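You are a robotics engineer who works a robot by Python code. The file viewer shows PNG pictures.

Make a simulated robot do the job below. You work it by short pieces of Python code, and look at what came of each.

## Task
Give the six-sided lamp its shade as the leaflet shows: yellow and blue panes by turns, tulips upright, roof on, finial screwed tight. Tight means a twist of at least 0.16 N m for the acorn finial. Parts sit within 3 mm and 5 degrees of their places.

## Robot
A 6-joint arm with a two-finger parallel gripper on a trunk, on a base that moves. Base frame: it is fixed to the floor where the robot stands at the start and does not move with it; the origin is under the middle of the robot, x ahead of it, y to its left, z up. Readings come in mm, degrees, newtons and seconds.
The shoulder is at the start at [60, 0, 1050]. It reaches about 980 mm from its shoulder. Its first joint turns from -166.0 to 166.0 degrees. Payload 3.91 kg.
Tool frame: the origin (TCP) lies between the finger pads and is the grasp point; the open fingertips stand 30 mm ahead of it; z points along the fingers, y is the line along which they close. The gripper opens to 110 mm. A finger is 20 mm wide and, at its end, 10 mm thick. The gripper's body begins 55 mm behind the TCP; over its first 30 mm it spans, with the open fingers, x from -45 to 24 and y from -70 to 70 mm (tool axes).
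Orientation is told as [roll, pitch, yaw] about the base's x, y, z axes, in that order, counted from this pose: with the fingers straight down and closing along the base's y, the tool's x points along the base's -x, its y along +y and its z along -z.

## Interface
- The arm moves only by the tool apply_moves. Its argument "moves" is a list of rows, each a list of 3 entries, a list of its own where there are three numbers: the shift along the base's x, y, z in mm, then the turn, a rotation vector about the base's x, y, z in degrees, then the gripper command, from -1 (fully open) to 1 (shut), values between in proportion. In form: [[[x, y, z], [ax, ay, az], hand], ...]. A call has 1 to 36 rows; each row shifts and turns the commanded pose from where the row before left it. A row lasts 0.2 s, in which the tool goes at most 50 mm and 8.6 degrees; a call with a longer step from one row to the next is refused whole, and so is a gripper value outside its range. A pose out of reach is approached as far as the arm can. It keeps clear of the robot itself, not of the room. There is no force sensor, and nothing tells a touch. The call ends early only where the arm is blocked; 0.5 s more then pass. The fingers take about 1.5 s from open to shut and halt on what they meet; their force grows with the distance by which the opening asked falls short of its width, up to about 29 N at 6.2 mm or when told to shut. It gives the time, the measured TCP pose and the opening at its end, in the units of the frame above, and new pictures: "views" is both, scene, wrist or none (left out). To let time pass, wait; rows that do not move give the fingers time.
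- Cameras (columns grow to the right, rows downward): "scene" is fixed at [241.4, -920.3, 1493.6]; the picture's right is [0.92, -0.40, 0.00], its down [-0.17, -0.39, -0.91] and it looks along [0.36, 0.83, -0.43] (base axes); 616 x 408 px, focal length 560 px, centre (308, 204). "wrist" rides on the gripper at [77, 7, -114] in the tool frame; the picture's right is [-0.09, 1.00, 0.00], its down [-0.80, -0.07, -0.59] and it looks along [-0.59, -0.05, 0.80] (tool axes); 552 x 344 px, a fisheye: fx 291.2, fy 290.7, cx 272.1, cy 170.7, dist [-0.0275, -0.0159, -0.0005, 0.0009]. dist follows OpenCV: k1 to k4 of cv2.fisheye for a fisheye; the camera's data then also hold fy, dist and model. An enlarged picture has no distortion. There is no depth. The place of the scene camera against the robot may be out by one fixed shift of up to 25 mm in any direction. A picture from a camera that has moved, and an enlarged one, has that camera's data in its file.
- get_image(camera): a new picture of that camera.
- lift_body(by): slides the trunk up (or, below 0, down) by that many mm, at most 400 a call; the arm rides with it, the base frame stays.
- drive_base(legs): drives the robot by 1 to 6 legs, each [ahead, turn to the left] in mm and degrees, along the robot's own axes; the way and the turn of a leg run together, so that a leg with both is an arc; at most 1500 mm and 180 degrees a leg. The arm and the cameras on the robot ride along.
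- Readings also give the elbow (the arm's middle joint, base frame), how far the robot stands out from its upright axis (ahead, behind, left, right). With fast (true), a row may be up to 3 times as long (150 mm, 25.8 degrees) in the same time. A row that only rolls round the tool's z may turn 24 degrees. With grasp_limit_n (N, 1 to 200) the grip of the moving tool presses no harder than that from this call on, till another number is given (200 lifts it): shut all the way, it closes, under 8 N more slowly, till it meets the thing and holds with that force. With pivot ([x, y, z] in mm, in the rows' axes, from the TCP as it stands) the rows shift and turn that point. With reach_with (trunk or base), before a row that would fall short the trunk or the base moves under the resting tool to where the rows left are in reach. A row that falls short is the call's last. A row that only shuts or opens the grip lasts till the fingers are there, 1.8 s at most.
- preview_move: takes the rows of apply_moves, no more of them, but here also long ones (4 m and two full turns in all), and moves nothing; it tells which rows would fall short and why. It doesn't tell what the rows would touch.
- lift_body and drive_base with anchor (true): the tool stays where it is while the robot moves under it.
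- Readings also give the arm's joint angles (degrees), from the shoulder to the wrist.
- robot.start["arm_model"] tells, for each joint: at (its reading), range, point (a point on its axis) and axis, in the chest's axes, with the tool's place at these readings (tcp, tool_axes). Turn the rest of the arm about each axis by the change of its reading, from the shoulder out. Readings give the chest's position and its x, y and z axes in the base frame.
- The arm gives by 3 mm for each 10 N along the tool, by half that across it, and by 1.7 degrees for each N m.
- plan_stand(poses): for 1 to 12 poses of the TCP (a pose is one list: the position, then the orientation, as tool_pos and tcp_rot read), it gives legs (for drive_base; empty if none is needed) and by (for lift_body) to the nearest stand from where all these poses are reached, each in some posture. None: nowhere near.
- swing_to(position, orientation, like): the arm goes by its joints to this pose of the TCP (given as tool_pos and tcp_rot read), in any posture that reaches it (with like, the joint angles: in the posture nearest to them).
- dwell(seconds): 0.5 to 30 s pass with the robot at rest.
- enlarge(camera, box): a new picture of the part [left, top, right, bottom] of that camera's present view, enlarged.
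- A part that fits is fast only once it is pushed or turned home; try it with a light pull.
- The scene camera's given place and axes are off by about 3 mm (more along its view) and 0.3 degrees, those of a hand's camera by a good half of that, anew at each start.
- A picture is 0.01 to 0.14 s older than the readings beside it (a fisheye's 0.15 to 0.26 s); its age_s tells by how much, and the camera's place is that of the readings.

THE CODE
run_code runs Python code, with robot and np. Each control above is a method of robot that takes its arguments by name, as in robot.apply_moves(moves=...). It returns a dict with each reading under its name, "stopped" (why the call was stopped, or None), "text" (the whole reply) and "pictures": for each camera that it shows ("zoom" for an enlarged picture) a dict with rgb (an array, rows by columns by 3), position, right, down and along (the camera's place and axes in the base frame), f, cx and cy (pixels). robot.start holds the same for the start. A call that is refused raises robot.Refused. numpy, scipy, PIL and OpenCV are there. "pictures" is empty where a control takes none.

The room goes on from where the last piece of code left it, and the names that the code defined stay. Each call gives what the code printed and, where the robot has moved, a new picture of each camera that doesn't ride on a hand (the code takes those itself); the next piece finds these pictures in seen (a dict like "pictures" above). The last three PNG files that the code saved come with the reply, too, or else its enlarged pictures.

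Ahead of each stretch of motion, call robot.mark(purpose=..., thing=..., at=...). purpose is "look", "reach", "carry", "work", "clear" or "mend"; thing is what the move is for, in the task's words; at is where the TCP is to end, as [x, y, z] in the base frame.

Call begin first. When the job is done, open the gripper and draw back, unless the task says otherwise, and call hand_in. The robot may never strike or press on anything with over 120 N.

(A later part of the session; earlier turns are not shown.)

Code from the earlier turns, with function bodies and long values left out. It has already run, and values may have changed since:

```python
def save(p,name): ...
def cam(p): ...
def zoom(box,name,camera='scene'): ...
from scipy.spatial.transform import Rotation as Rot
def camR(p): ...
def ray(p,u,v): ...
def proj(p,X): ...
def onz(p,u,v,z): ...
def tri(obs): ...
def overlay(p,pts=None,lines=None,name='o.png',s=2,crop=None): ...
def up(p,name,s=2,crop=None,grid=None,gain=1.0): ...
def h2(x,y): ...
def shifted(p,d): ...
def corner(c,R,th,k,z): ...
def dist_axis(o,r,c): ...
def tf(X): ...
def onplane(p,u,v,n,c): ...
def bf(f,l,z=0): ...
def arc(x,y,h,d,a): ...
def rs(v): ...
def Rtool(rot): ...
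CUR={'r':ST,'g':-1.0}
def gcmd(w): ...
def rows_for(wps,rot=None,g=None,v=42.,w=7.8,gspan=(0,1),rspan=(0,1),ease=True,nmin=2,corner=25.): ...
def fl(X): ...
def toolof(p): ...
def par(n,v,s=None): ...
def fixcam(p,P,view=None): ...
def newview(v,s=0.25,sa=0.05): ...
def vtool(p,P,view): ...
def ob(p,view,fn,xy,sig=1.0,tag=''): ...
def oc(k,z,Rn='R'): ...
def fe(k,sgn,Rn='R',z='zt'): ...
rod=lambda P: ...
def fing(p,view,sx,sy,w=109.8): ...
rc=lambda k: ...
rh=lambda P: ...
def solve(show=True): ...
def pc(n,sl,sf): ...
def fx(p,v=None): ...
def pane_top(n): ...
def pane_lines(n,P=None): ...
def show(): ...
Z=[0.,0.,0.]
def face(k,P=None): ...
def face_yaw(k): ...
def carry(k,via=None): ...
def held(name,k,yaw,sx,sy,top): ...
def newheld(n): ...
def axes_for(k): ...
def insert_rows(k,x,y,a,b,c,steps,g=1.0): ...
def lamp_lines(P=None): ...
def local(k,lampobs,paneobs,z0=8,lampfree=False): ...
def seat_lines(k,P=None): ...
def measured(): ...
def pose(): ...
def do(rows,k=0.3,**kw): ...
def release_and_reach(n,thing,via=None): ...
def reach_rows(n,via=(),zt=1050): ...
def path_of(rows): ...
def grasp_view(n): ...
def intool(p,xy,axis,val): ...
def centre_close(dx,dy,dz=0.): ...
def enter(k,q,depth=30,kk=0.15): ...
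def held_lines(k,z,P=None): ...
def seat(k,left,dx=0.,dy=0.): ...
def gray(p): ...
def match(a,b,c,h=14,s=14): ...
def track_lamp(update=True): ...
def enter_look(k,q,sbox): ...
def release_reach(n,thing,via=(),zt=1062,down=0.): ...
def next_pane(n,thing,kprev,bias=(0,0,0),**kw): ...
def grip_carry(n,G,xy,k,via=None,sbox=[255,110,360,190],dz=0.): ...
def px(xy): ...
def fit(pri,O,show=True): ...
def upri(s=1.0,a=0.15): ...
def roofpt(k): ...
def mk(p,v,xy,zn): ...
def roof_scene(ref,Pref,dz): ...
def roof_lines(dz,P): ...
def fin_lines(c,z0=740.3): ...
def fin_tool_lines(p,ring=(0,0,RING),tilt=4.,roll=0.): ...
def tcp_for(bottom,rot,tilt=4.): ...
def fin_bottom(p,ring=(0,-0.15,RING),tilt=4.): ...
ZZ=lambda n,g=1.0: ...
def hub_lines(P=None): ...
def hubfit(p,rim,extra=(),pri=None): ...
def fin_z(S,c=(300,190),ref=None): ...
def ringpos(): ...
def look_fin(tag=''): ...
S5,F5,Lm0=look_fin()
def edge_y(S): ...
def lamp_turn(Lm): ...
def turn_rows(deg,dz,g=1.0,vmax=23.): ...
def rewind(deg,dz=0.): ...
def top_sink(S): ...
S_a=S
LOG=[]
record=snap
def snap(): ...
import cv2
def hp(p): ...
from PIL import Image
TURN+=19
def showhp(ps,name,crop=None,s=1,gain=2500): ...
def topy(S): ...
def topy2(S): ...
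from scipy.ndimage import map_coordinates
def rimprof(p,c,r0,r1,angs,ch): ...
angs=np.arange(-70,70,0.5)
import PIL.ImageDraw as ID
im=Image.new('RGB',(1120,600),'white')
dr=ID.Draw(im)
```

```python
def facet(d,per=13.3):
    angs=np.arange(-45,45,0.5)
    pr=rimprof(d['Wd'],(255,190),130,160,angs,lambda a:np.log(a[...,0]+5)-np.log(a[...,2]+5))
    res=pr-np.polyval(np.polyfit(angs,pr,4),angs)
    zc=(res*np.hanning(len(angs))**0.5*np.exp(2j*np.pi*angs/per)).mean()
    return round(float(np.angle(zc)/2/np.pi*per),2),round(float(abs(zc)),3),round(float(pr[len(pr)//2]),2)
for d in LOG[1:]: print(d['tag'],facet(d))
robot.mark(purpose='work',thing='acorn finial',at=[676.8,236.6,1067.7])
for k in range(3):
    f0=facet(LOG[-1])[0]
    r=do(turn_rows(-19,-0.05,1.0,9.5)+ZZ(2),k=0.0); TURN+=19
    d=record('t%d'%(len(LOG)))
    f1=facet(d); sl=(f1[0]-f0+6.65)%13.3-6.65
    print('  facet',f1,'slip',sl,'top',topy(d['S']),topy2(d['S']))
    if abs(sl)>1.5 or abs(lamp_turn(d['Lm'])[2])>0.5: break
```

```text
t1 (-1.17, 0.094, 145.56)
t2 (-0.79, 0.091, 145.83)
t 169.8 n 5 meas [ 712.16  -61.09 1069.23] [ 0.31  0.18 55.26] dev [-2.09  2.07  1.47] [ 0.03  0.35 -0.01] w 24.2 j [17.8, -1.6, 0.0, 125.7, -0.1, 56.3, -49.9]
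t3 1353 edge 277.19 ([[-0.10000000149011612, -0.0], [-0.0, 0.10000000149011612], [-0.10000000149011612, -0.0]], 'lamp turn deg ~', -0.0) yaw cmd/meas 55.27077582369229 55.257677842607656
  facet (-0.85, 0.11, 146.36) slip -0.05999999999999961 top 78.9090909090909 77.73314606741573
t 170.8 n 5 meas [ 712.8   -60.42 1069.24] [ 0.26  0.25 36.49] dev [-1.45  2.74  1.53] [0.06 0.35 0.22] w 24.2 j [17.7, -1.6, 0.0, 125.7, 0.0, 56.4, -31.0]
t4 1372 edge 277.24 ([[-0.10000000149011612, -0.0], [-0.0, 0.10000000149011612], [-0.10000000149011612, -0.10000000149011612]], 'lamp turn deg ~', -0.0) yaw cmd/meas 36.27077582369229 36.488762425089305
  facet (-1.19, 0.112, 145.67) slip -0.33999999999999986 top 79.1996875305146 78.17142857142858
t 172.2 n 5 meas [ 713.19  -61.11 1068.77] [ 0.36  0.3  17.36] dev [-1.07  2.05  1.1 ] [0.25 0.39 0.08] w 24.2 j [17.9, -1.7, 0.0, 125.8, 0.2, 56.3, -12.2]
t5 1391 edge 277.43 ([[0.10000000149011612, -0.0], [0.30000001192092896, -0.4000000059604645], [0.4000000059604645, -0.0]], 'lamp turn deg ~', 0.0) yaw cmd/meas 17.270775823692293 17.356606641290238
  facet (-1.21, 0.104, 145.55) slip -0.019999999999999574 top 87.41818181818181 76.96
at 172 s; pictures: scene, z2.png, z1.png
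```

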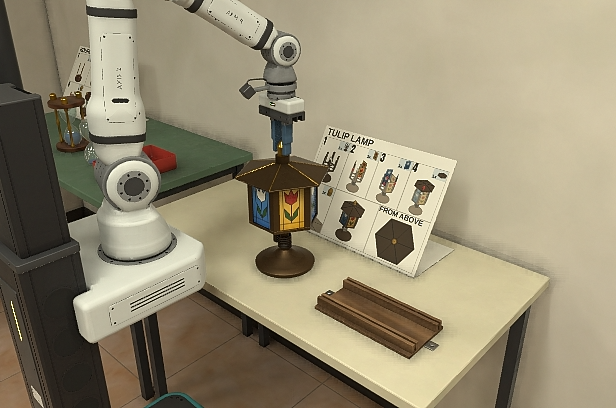

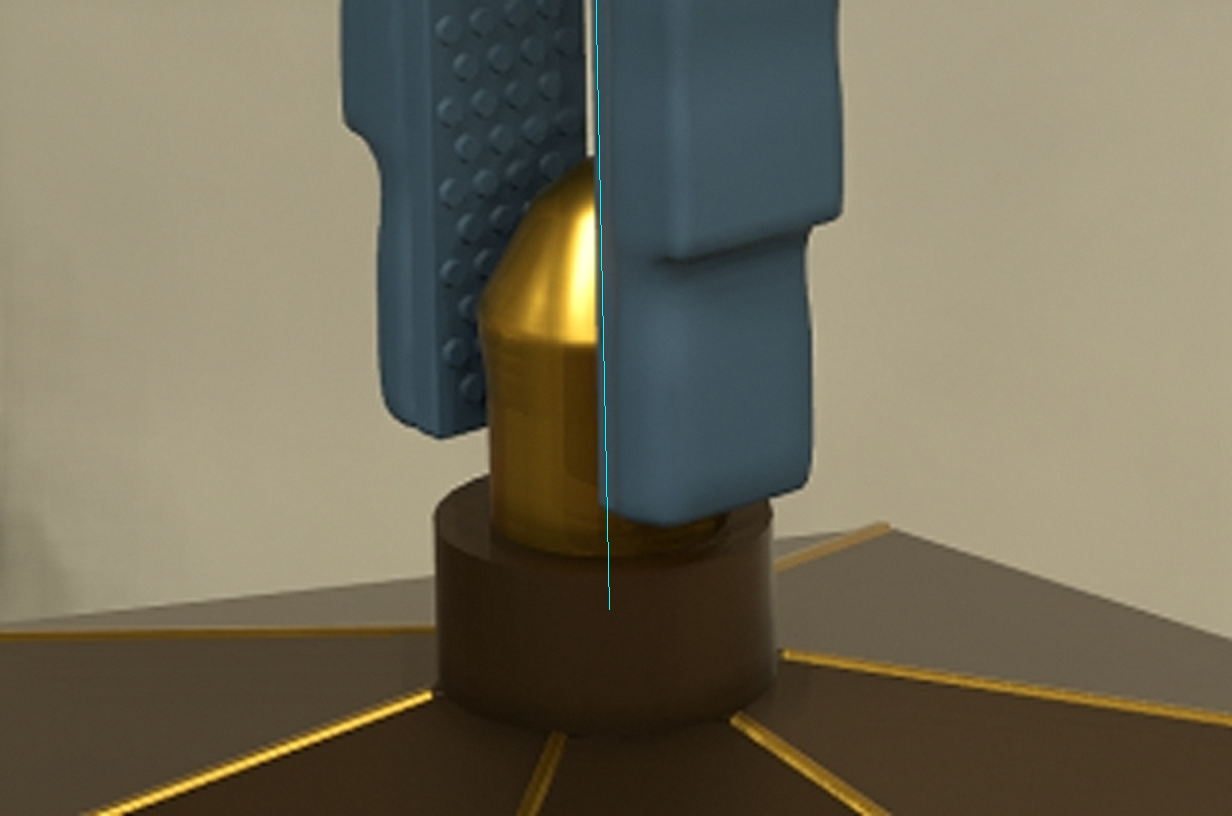

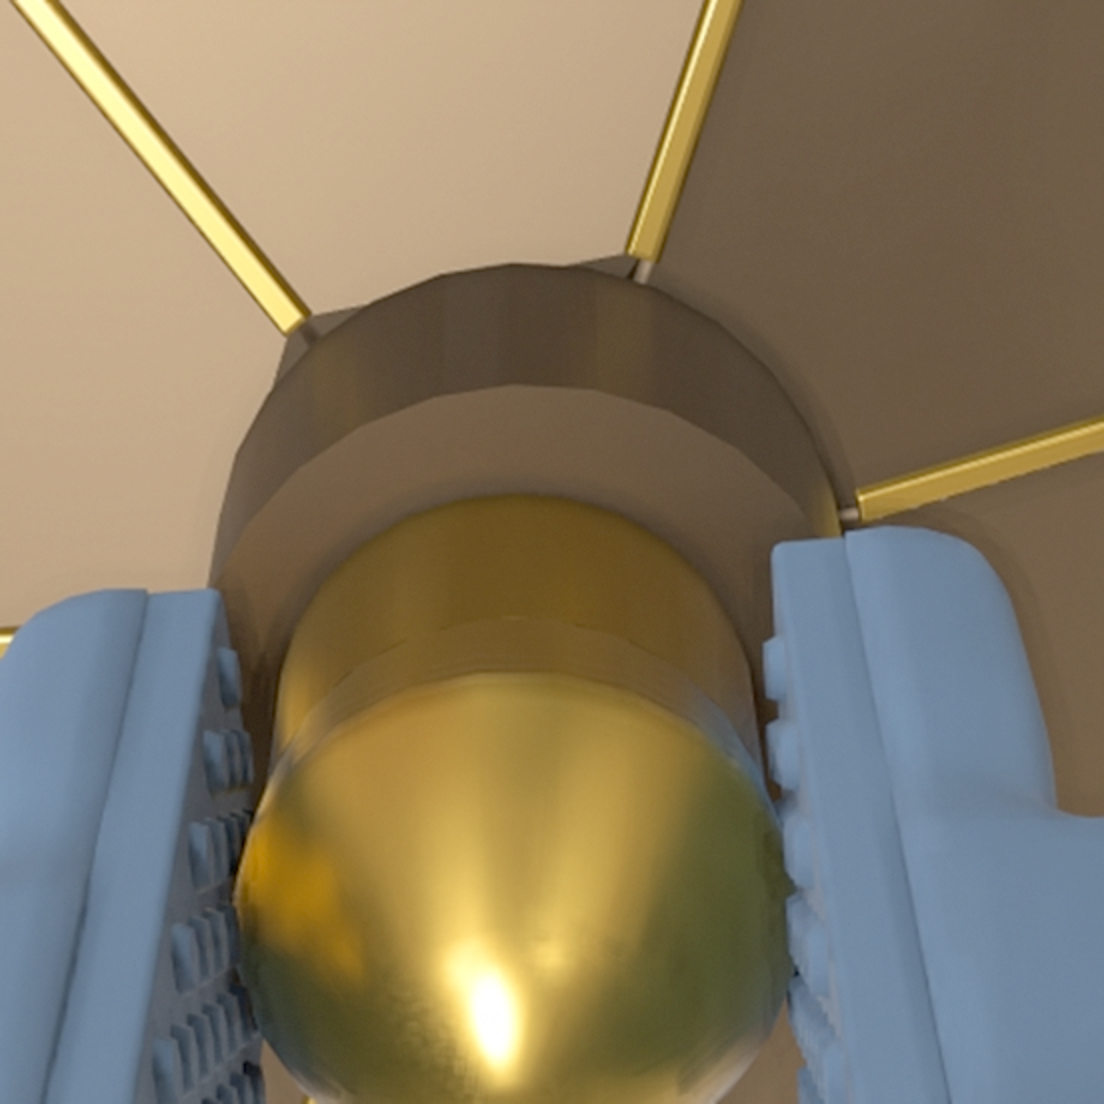

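```python
robot.mark(purpose='work',thing='acorn finial',at=[676.8,236.6,1067.4])
for k in range(4):
    f0=facet(LOG[-1])[0]
    r=do(turn_rows(-19,-0.05,1.0,9.5)+ZZ(2),k=0.0); TURN+=19
    d=record('t%d'%(len(LOG)))
    f1=facet(d); sl=(f1[0]-f0+6.65)%13.3-6.65
    print('  facet',f1,'slip',sl,'top',topy(d['S']),topy2(d['S']))
    if abs(sl)>1.5 or abs(lamp_turn(d['Lm'])[2])>0.5: break
```

```text
t 173.3 n 5 meas [ 712.23  -60.82 1069.27] [ 0.18  0.23 -1.57] dev [-2.03  2.34  1.65] [0.19 0.23 0.16] w 24.2 j [17.8, -1.7, 0.0, 125.8, 0.3, 56.2, 6.8]
t6 1410 edge 278.11 ([[0.10000000149011612, -0.0], [0.30000001192092896, -0.30000001192092896], [0.30000001192092896, -0.0]], 'lamp turn deg ~', 0.0) yaw cmd/meas -1.729224176307707 -1.5704425695884279
  facet (-1.15, 0.105, 145.78) slip 0.0600000000000005 top 79.60132890365456 85.83333333333331
t 174.4 n 5 meas [ 713.61  -59.97 1068.92] [  0.1    0.35 -20.46] dev [-0.65  3.2   1.35] [0.21 0.29 0.27] w 24.2 j [17.8, -1.7, 0.0, 125.8, 0.4, 56.2, 25.5]
t7 1429 edge 278.01 ([[0.800000011920929, -0.10000000149011612], [1.0, -0.20000000298023224], [1.2000000476837158, -0.10000000149011612]], 'lamp turn deg ~', 0.2) yaw cmd/meas -20.72922417630771 -20.46174249773058
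  facet (-0.95, 0.113, 145.51) slip 0.20000000000000018 top 93.20000000000007 86.71428571428574
t 175.5 n 5 meas [ 714.36  -59.92 1069.73] [  0.18   0.49 -39.38] dev [0.1  3.24 2.21] [0.45 0.26 0.35] w 24.2 j [18.0, -1.7, 0.0, 125.8, 0.7, 56.2, 44.2]
t8 1448 edge 277.76 ([[0.800000011920929, -0.10000000149011612], [1.0, -0.30000001192092896], [1.2000000476837158, -0.10000000149011612]], 'lamp turn deg ~', 0.2) yaw cmd/meas -39.72922417630772 -39.382458619046176
  facet (-1.83, 0.058, 145.64) slip -0.8799999999999999 top 75.75903614457829 68.23529411764706
t 176.6 n 5 meas [ 714.42  -61.22 1068.17] [  0.05   0.62 -58.58] dev [0.16 1.94 0.7 ] [0.55 0.28 0.15] w 24.2 j [18.1, -1.6, 0.0, 125.7, 0.8, 56.2, 63.3]
t9 1467 edge 278.59 ([[0.8999999761581421, 0.10000000149011612], [1.100000023841858, -0.4000000059604645], [1.2999999523162842, 0.10000000149011612]], 'lamp turn deg ~', 0.3) yaw cmd/meas -58.729224176307724 -58.57533360802546
  facet (1.12, 0.405, 151.08) slip 2.950000000000001 top 81.56078621693763 80.56225425950198
at 177 s; pictures: scene, z2.png, z1.png
```

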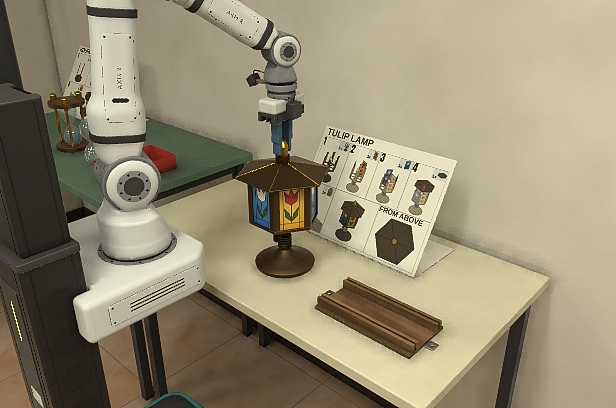

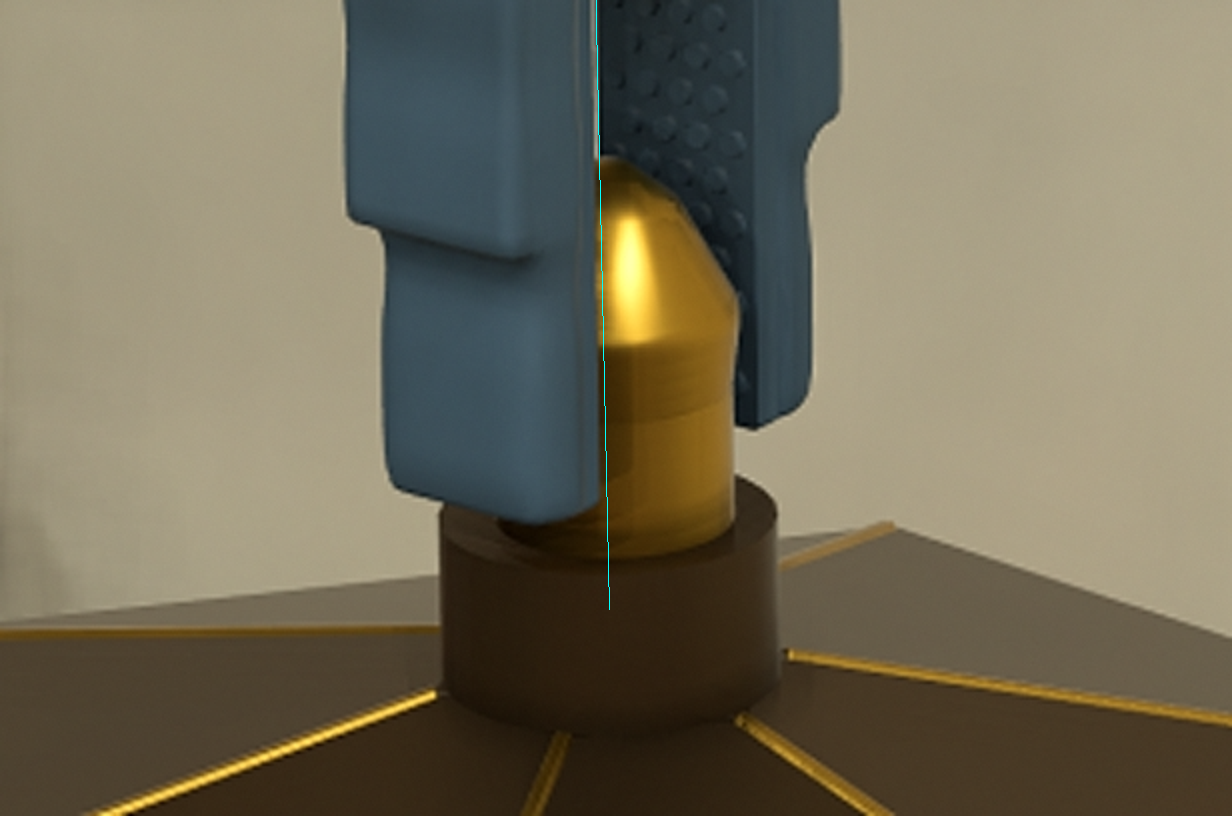

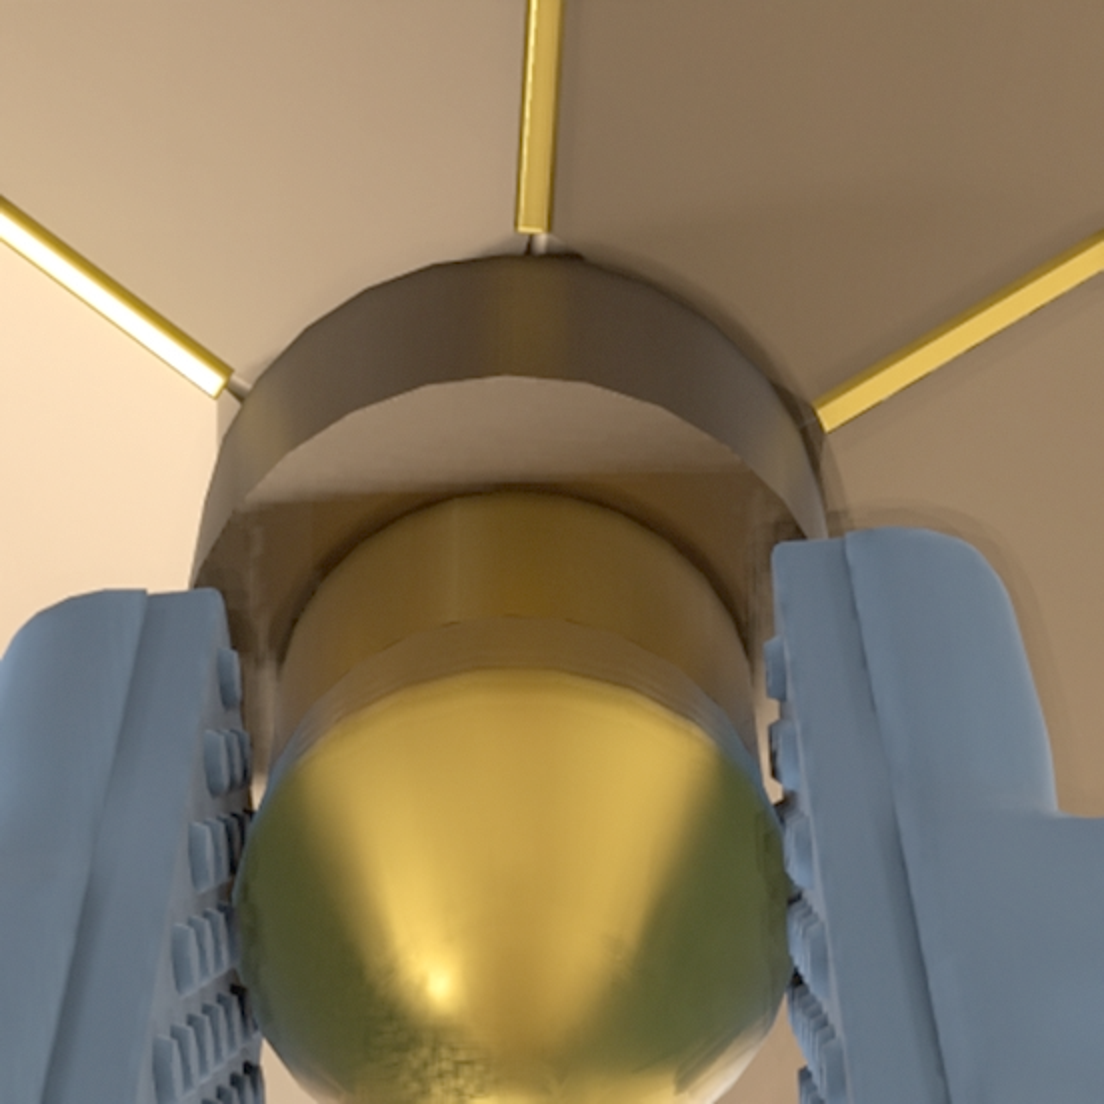

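```python
def rimprof2(p,c,rfun,angs,hw=4):
    a=p['rgb'].astype(np.float32); gs=[cv2.GaussianBlur(np.log(a[...,i]+5),(0,0),1.0) for i in range(3)]
    out=[];st=[]
    for t,r0 in zip(np.radians(angs),rfun):
        rs=np.arange(r0-hw,r0+hw,0.25)
        dv=sum(np.gradient(map_coordinates(g,[c[1]-rs*np.cos(t),c[0]+rs*np.sin(t)],order=1))**2 for g in gs)
        w=dv**1.5; out.append((rs*w).sum()/w.sum()); st.append(np.sqrt(dv.max()))
    return np.array(out),np.array(st)
def prof(d,c,r0,angs):
    rf=r0.copy()
    for hw in (7,4,3):
        pr,st=rimprof2(d['Wd'],c,rf,angs,hw); rf=np.polyval(np.polyfit(angs-angs.mean(),pr,4,w=np.minimum(st,np.median(st))),angs-angs.mean())
    return pr-rf,rf
a1=np.arange(-48,48,0.5); a2=np.arange(125,235,0.5)
b1=rimprof(LOG[2]['Wd'],(255,190),130,160,a1,lambda a:np.log(a[...,0]+5)-np.log(a[...,2]+5)); b1=np.polyval(np.polyfit(a1,b1,4),a1)
b2=rimprof(LOG[2]['Wd'],(255,310),155,185,a2,lambda a:np.log(a[...,0]+5)); b2=np.polyval(np.polyfit(a2-180,b2,4),a2-180)
def plotprof(ds):
    im=Image.new('RGB',(1500,100*len(ds)+40),'white'); dr=ID.Draw(im)
    for x in range(0,1500,50): dr.line([x,0,x,2000],fill=(225,225,225))
    for k,d in enumerate(ds):
        res,rf=prof(d,(255,190),b1,a1); dr.line([(350+7*t,60+100*k-70*x) for t,x in zip(a1,res)],fill='blue')
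        res2,rf2=prof(d,(255,310),b2,a2); dr.line([(1100+7*(t-180),60+100*k-50*x) for t,x in zip(a2,res2)],fill='red')
        zc=(res*np.hanning(len(a1))**0.5*np.exp(2j*np.pi*a1/13.3)).mean()
        dr.text((2,40+100*k),d['tag'],fill='black'); print(d['tag'],round(np.angle(zc)/2/np.pi*13.3,2),round(abs(zc),3),round(rf[96],2),round(rf2[110],2))
    im.save('z1.png')
plotprof(LOG[1:])
```

```text
t1 -1.28 0.084 146.2 175.3
t2 -0.84 0.093 146.46 175.31
t3 -0.82 0.085 147.14 175.52
t4 -1.23 0.102 146.26 175.04
t5 -1.16 0.095 146.07 175.21
t6 -1.14 0.097 145.99 174.94
t7 -0.96 0.109 145.48 174.56
t8 -1.0 0.111 145.66 174.52
t9 -5.6 0.047 149.27 173.92
at 177 s; pictures: z1.png
```

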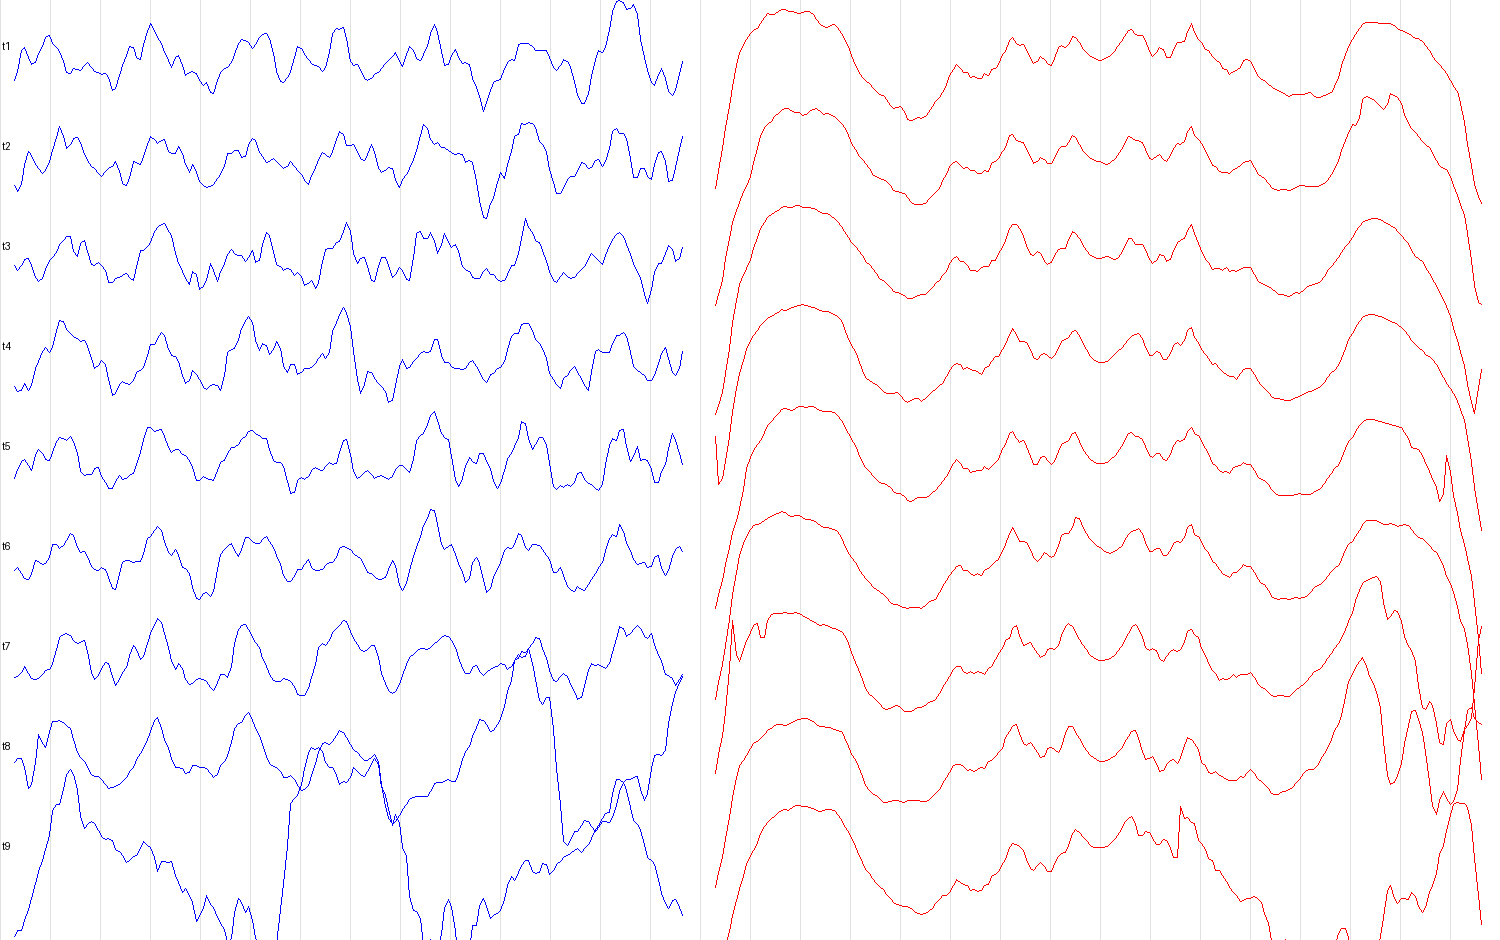

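```python
a3=np.arange(156,196,0.5); b3=np.interp(a3,a2,b2)
def facet2(d,per=8.4):
    res,rf=prof(d,(255,310),b3,a3); res=np.clip(res,-0.3,0.3)
    zc=(res*np.hanning(len(a3))**0.5*np.exp(2j*np.pi*(a3-180)/per)).mean()
    return round(float(np.angle(zc)/2/np.pi*12.86),2),round(float(abs(zc)),3)
print([facet2(d) for d in LOG[1:]])
robot.mark(purpose='work',thing='acorn finial',at=[676.8,236.6,1067.2])
for k in range(5):
    f0=facet2(LOG[-1])[0]
    r=do(turn_rows(-19,-0.05,1.0,9.5)+ZZ(2),k=0.0); TURN+=19
    d=record('t%d'%(len(LOG)))
    f1=facet2(d); sl=(f1[0]-f0+6.43)%12.86-6.43
    print('  facet',f1,'slip',sl,'top',topy(d['S']),topy2(d['S']))
    if abs(sl)>1.5 or abs(lamp_turn(d['Lm'])[2])>0.8: break
```

```text
[(-6.0, 0.076), (-6.03, 0.077), (-5.86, 0.073), (-5.96, 0.078), (-6.06, 0.083), (-5.54, 0.077), (-6.05, 0.081), (-6.07, 0.079), (-5.89, 0.072)]
t 177.7 n 5 meas [ 715.15  -63.43 1068.9 ] [  0.02   0.15 -77.35] dev [ 0.89 -0.27  1.48] [0.15 0.01 0.38] w 24.2 j [17.9, -1.6, 0.0, 125.8, 0.2, 55.9, 82.4]
t10 1486 edge 278.01 ([[-0.30000001192092896, -0.20000000298023224], [0.0, -0.5], [-1.0, -0.30000001192092896]], 'lamp turn deg ~', -0.1) yaw cmd/meas -77.72922417630774 -77.34666699397346
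  facet (-2.97, 0.018) slip 2.92 top 80.11604962391326 79.07084123972169
at 178 s; pictures: scene, z2.png, z1.png
```

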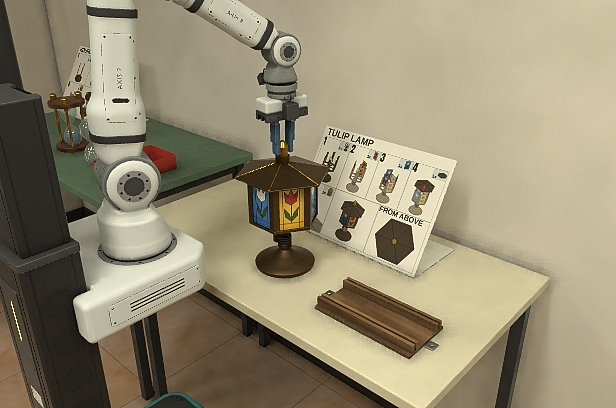

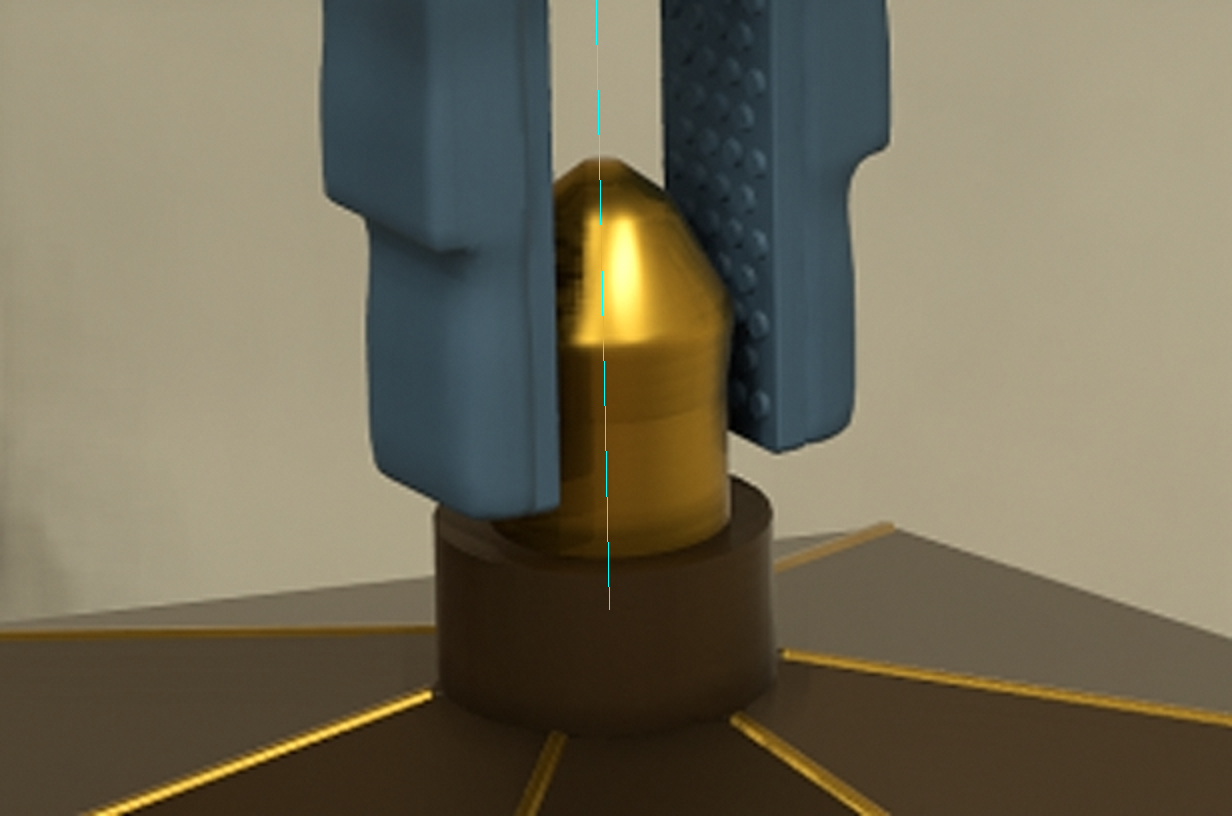

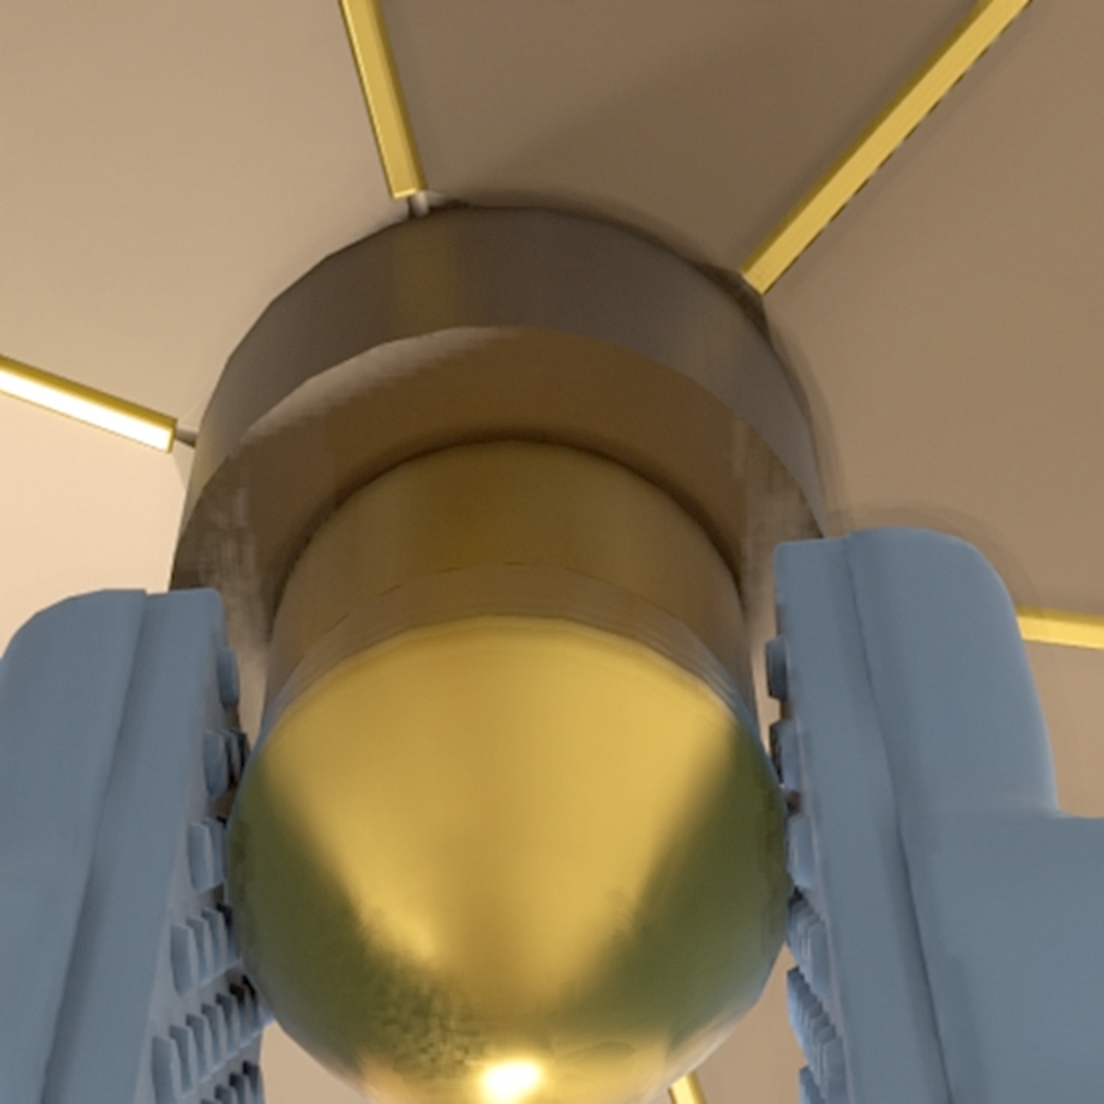

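```python
def dome_shift(d,ref):
    g=lambda p: cv2.GaussianBlur(np.log(p['rgb'].astype(np.float32)[...,0]+5),(0,0),1.0)
    return match(g(ref['Wd']),g(d['Wd']),(250,470),(70,22),50)
def prof_c(d,dy,dx=0):
    res2,rf2=prof(d,(255+dx,310+dy),b2,a2); res,rf=prof(d,(255+dx,190+dy),b1,a1); return res,res2,rf,rf2
ref=LOG[2]
im=Image.new('RGB',(1500,400),'white'); dr=ID.Draw(im)
for x in range(0,1500,50): dr.line([x,0,x,2000],fill=(225,225,225))
for k,d in enumerate([LOG[2],LOG[8],LOG[-1]]):
    s,mx=dome_shift(d,ref); print(d['tag'],s,mx)
    res,res2,rf,rf2=prof_c(d,s[1],s[0])
    dr.line([(350+7*t,60+100*k-70*x) for t,x in zip(a1,res)],fill='blue'); dr.line([(1100+7*(t-180),60+100*k-50*x) for t,x in zip(a2,res2)],fill='red')
im.save('z1.png')
Image.fromarray(np.hstack([LOG[-2]['Wd']['rgb'],LOG[-1]['Wd']['rgb']])).save('z2.png')
Image.fromarray(np.vstack([Lm0['rgb'],LOG[-1]['Lm']['rgb']])).save('z3.png')
print(CUR['r']['text'])
```

```text
t2 [0.01 0.01] 1.0
t8 [ 1.43 -0.46] 0.8525756597518921
t10 [  0.96 -26.98] 0.6187155246734619
time_s: 177.7
tool_pos: [675.7, 236.4, 1069.8]
tcp_rot: [-0.2, 0.2, -77.2]
gripper_width: 24.2
joint angles: [17.9, -1.6, 0.0, 125.8, 0.2, 55.9, 82.4]
elbow: [351.8, 206.4, 1449.0]
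joints allow a turn about the tool's z of: [90.0, -250.0]
trunk travel left (down, up): [-475.0, 135.0]
robot x, y, heading: [274.9, 181.5, 23.4]
stands out: [456.0, 260.0, 263.0, 263.0]
chest position: [269.5, 179.2, 1051.1]
chest axes: [[0.9188, 0.3947, 0.0002], [-0.3947, 0.9188, -0.0002], [-0.0003, 0.0, 1.0]]
at 178 s; pictures: z1.png, z2.png, z3.png
```

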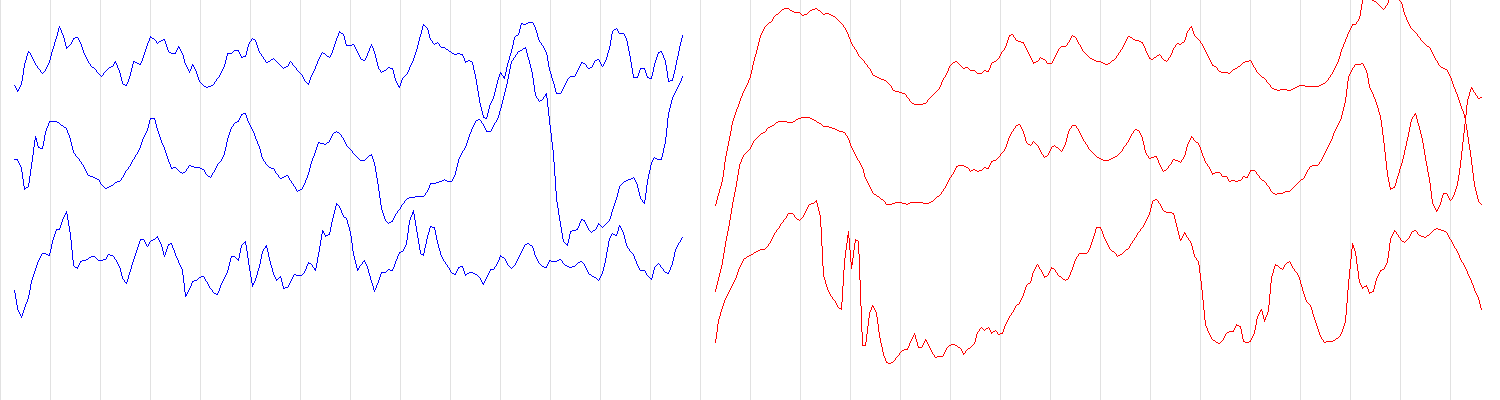

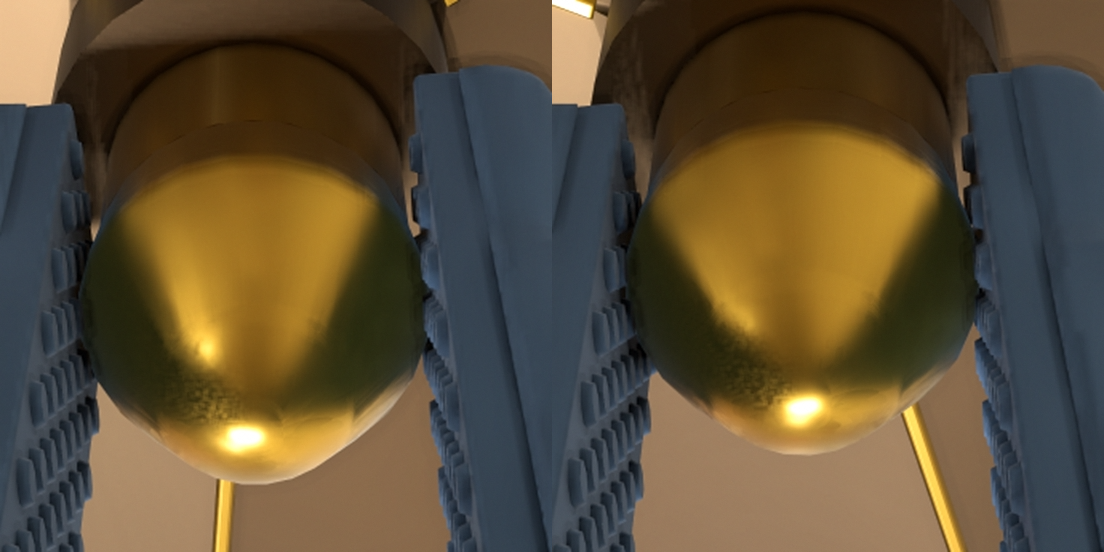

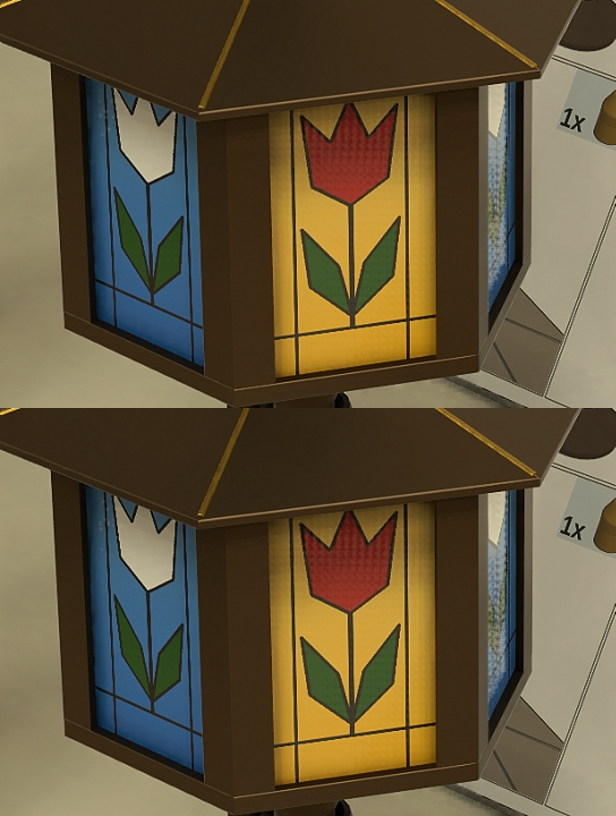

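```python
robot.mark(purpose='work',thing='acorn finial',at=[676.8,236.6,1067.3])
r=do(ZZ(2)+turn_rows(-9,-0.03,1.0,3)+ZZ(2),k=0.0,grasp_limit_n=200); TURN+=9
d=record('t%d'%(len(LOG)))
print('top',topy(d['S']),topy2(d['S']),dome_shift(d,LOG[-2]))
Image.fromarray(np.hstack([LOG[-2]['Wd']['rgb'],LOG[-1]['Wd']['rgb']])).save('z3.png')
```

```text
t 179.4 n 8 meas [ 714.79  -63.37 1068.42] [ -0.16   0.07 -85.97] dev [ 0.53 -0.2   1.04] [0.06 0.16 0.76] w 24.4 j [18.0, -1.6, 0.0, 125.7, 0.2, 56.1, 91.0]
t11 1495 edge 278.14 ([[-0.30000001192092896, -0.20000000298023224], [0.0, -0.5], [-1.0, -0.30000001192092896]], 'lamp turn deg ~', -0.1) yaw cmd/meas -86.72922417630772 -85.97093167713471
top 80.14726094639701 79.10006414368185 (array([ 5.21, -7.64], dtype=float32), 0.9308568835258484)
at 179 s; pictures: scene, z2.png, z1.png, z3.png
```

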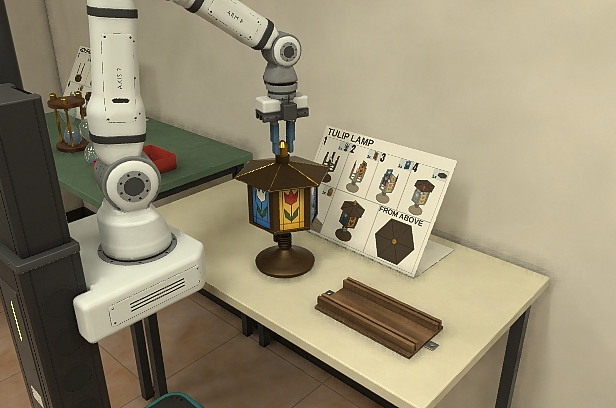

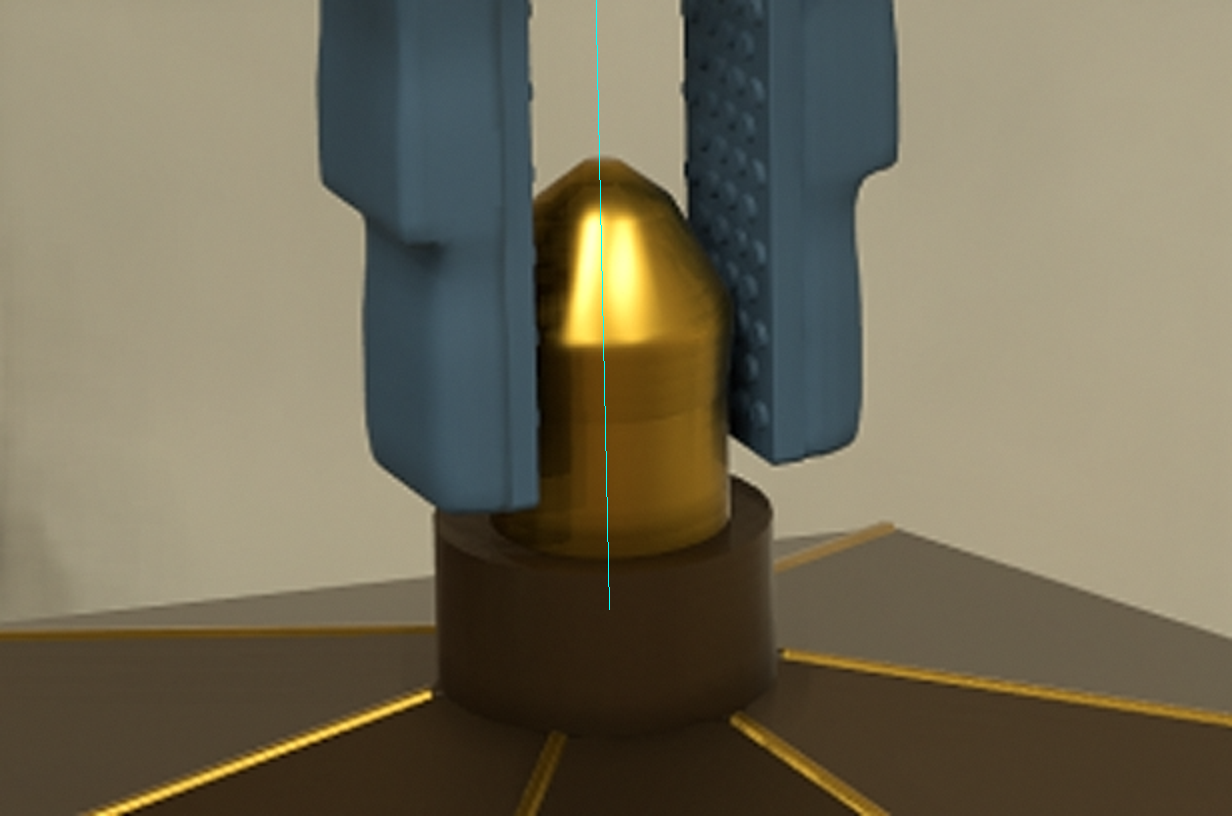

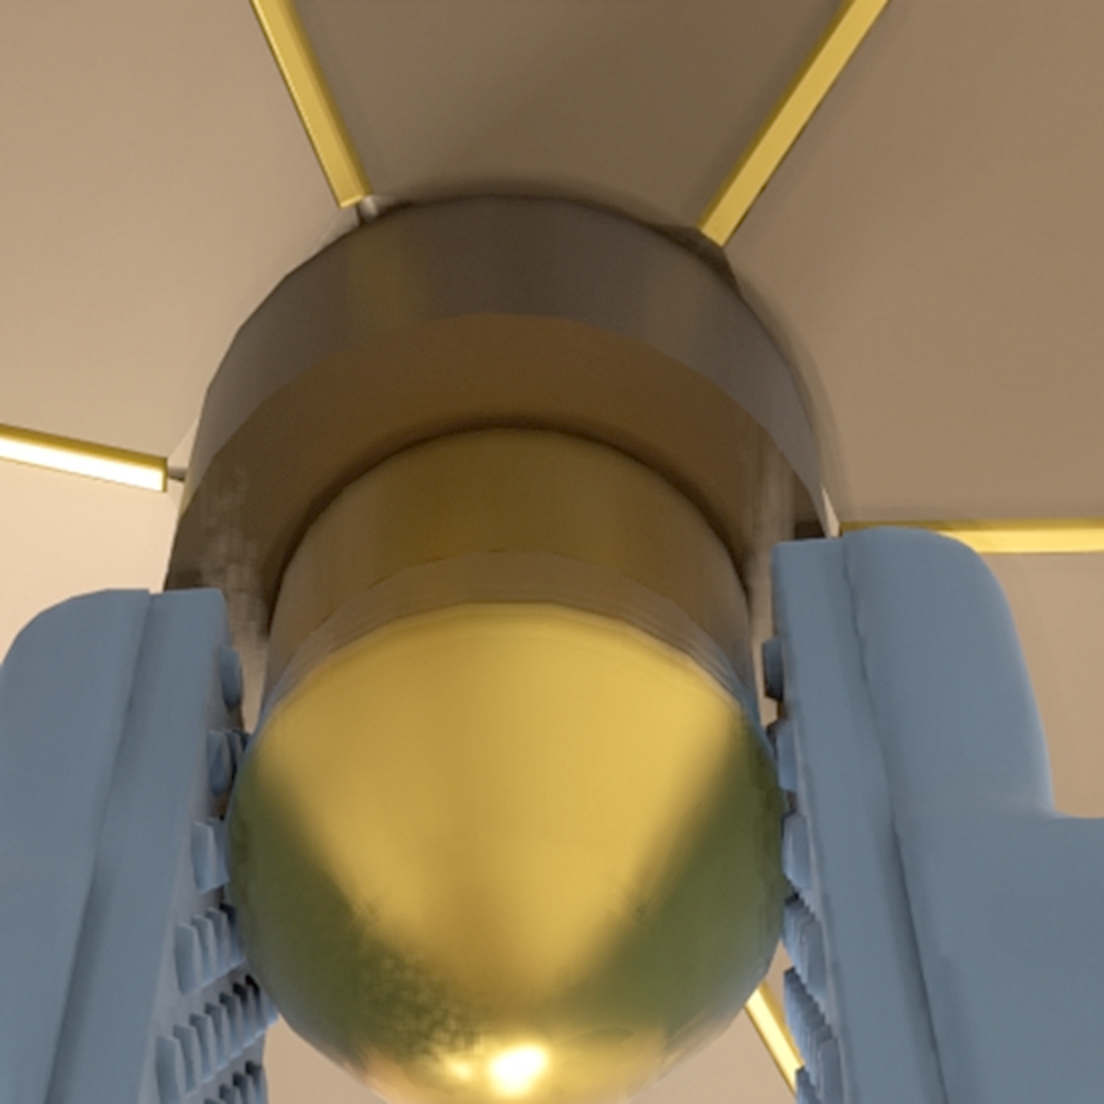

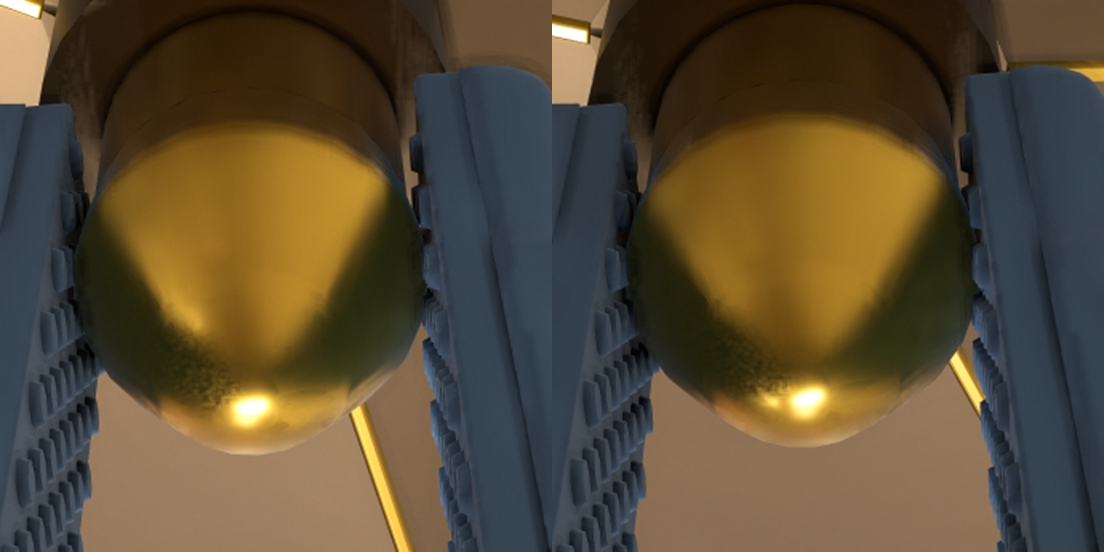

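```python
def far():
    return [robot.enlarge(camera='wrist',box=b)['pictures']['zoom'] for b in ([5,110,125,230],[425,110,545,230],[30,10,150,130],[400,10,520,130])]
FA=far(); dA=LOG[-1]
robot.mark(purpose='clear',thing='acorn finial',at=[676.8,236.6,1067.3])
r=do([[Z,Z,gcmd(45)]]+ZZ(1,gcmd(45)),k=0.0)
FB=far(); dB=record('released')
def rays(p,uv):
    uv=np.asarray(uv,float); v=np.outer((uv[:,0]-p['cx'])/p['f'],p['right'])+np.outer((uv[:,1]-p['cy'])/p['f'],p['down'])+np.array(p['along'])
    return v/np.linalg.norm(v,axis=1)[:,None]
A=[];B=[];tag=[]
for k,(pa,pb) in enumerate(zip(FA,FB)):
    ga=cv2.cvtColor(pa['rgb'],cv2.COLOR_RGB2GRAY); gb=cv2.cvtColor(pb['rgb'],cv2.COLOR_RGB2GRAY)
    pts=cv2.goodFeaturesToTrack(cv2.GaussianBlur(ga,(0,0),1.5),40,0.03,25,blockSize=9)
    q,st,er=cv2.calcOpticalFlowPyrLK(ga,gb,pts,None,winSize=(31,31),maxLevel=3)
    pts=pts[:,0];q=q[:,0]; ok=st[:,0]==1
    ra=rays(pa,pts[ok]); rb=rays(pa,q[ok])
    az=np.degrees(np.arctan2(rb[:,1],rb[:,0])-np.arctan2(ra[:,1],ra[:,0]))
    mv=np.linalg.norm(q[ok]-pts[ok],axis=1)
    print(k,'n',ok.sum(),'az shift deg',np.round(np.percentile(az[mv>0.5],[10,50,90]),2) if (mv>0.5).any() else None,'moved',(mv>0.5).sum())
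    A+=list(ra[mv>0.5]);B+=list(rb[mv>0.5])
Rr,_=Rot.align_vectors(np.array(A),np.array(B)); print('hand rotation',Rr.as_rotvec(degrees=True))
Image.fromarray(np.vstack([np.hstack([p['rgb'] for p in FA[:2]]),np.hstack([p['rgb'] for p in FA[2:]])])).save('z3.png')
```

```text
t 181.1 n 2 meas [ 715.5   -63.15 1067.54] [ -0.07   0.05 -86.79] dev [1.24 0.01 0.16] [ 0.04  0.07 -0.06] w 45.1 j [17.9, -1.4, 0.0, 125.7, 0.2, 55.8, 91.8]
released 1495 edge 278.14 ([[-0.4000000059604645, -0.20000000298023224], [0.0, -0.5], [-1.0, -0.20000000298023224]], 'lamp turn deg ~', -0.1) yaw cmd/meas -86.72922417630772 -86.79073721366403
0 n 30 az shift deg [0.58 0.72 0.78] moved 27
1 n 40 az shift deg [0.53 0.59 0.62] moved 38
2 n 26 az shift deg [0.33 0.72 1.05] moved 26
3 n 40 az shift deg [0.49 0.61 0.75] moved 40
hand rotation [ 0.03 -0.23 -0.71]
at 181 s; pictures: scene, z2.png, z1.png, z3.png
```

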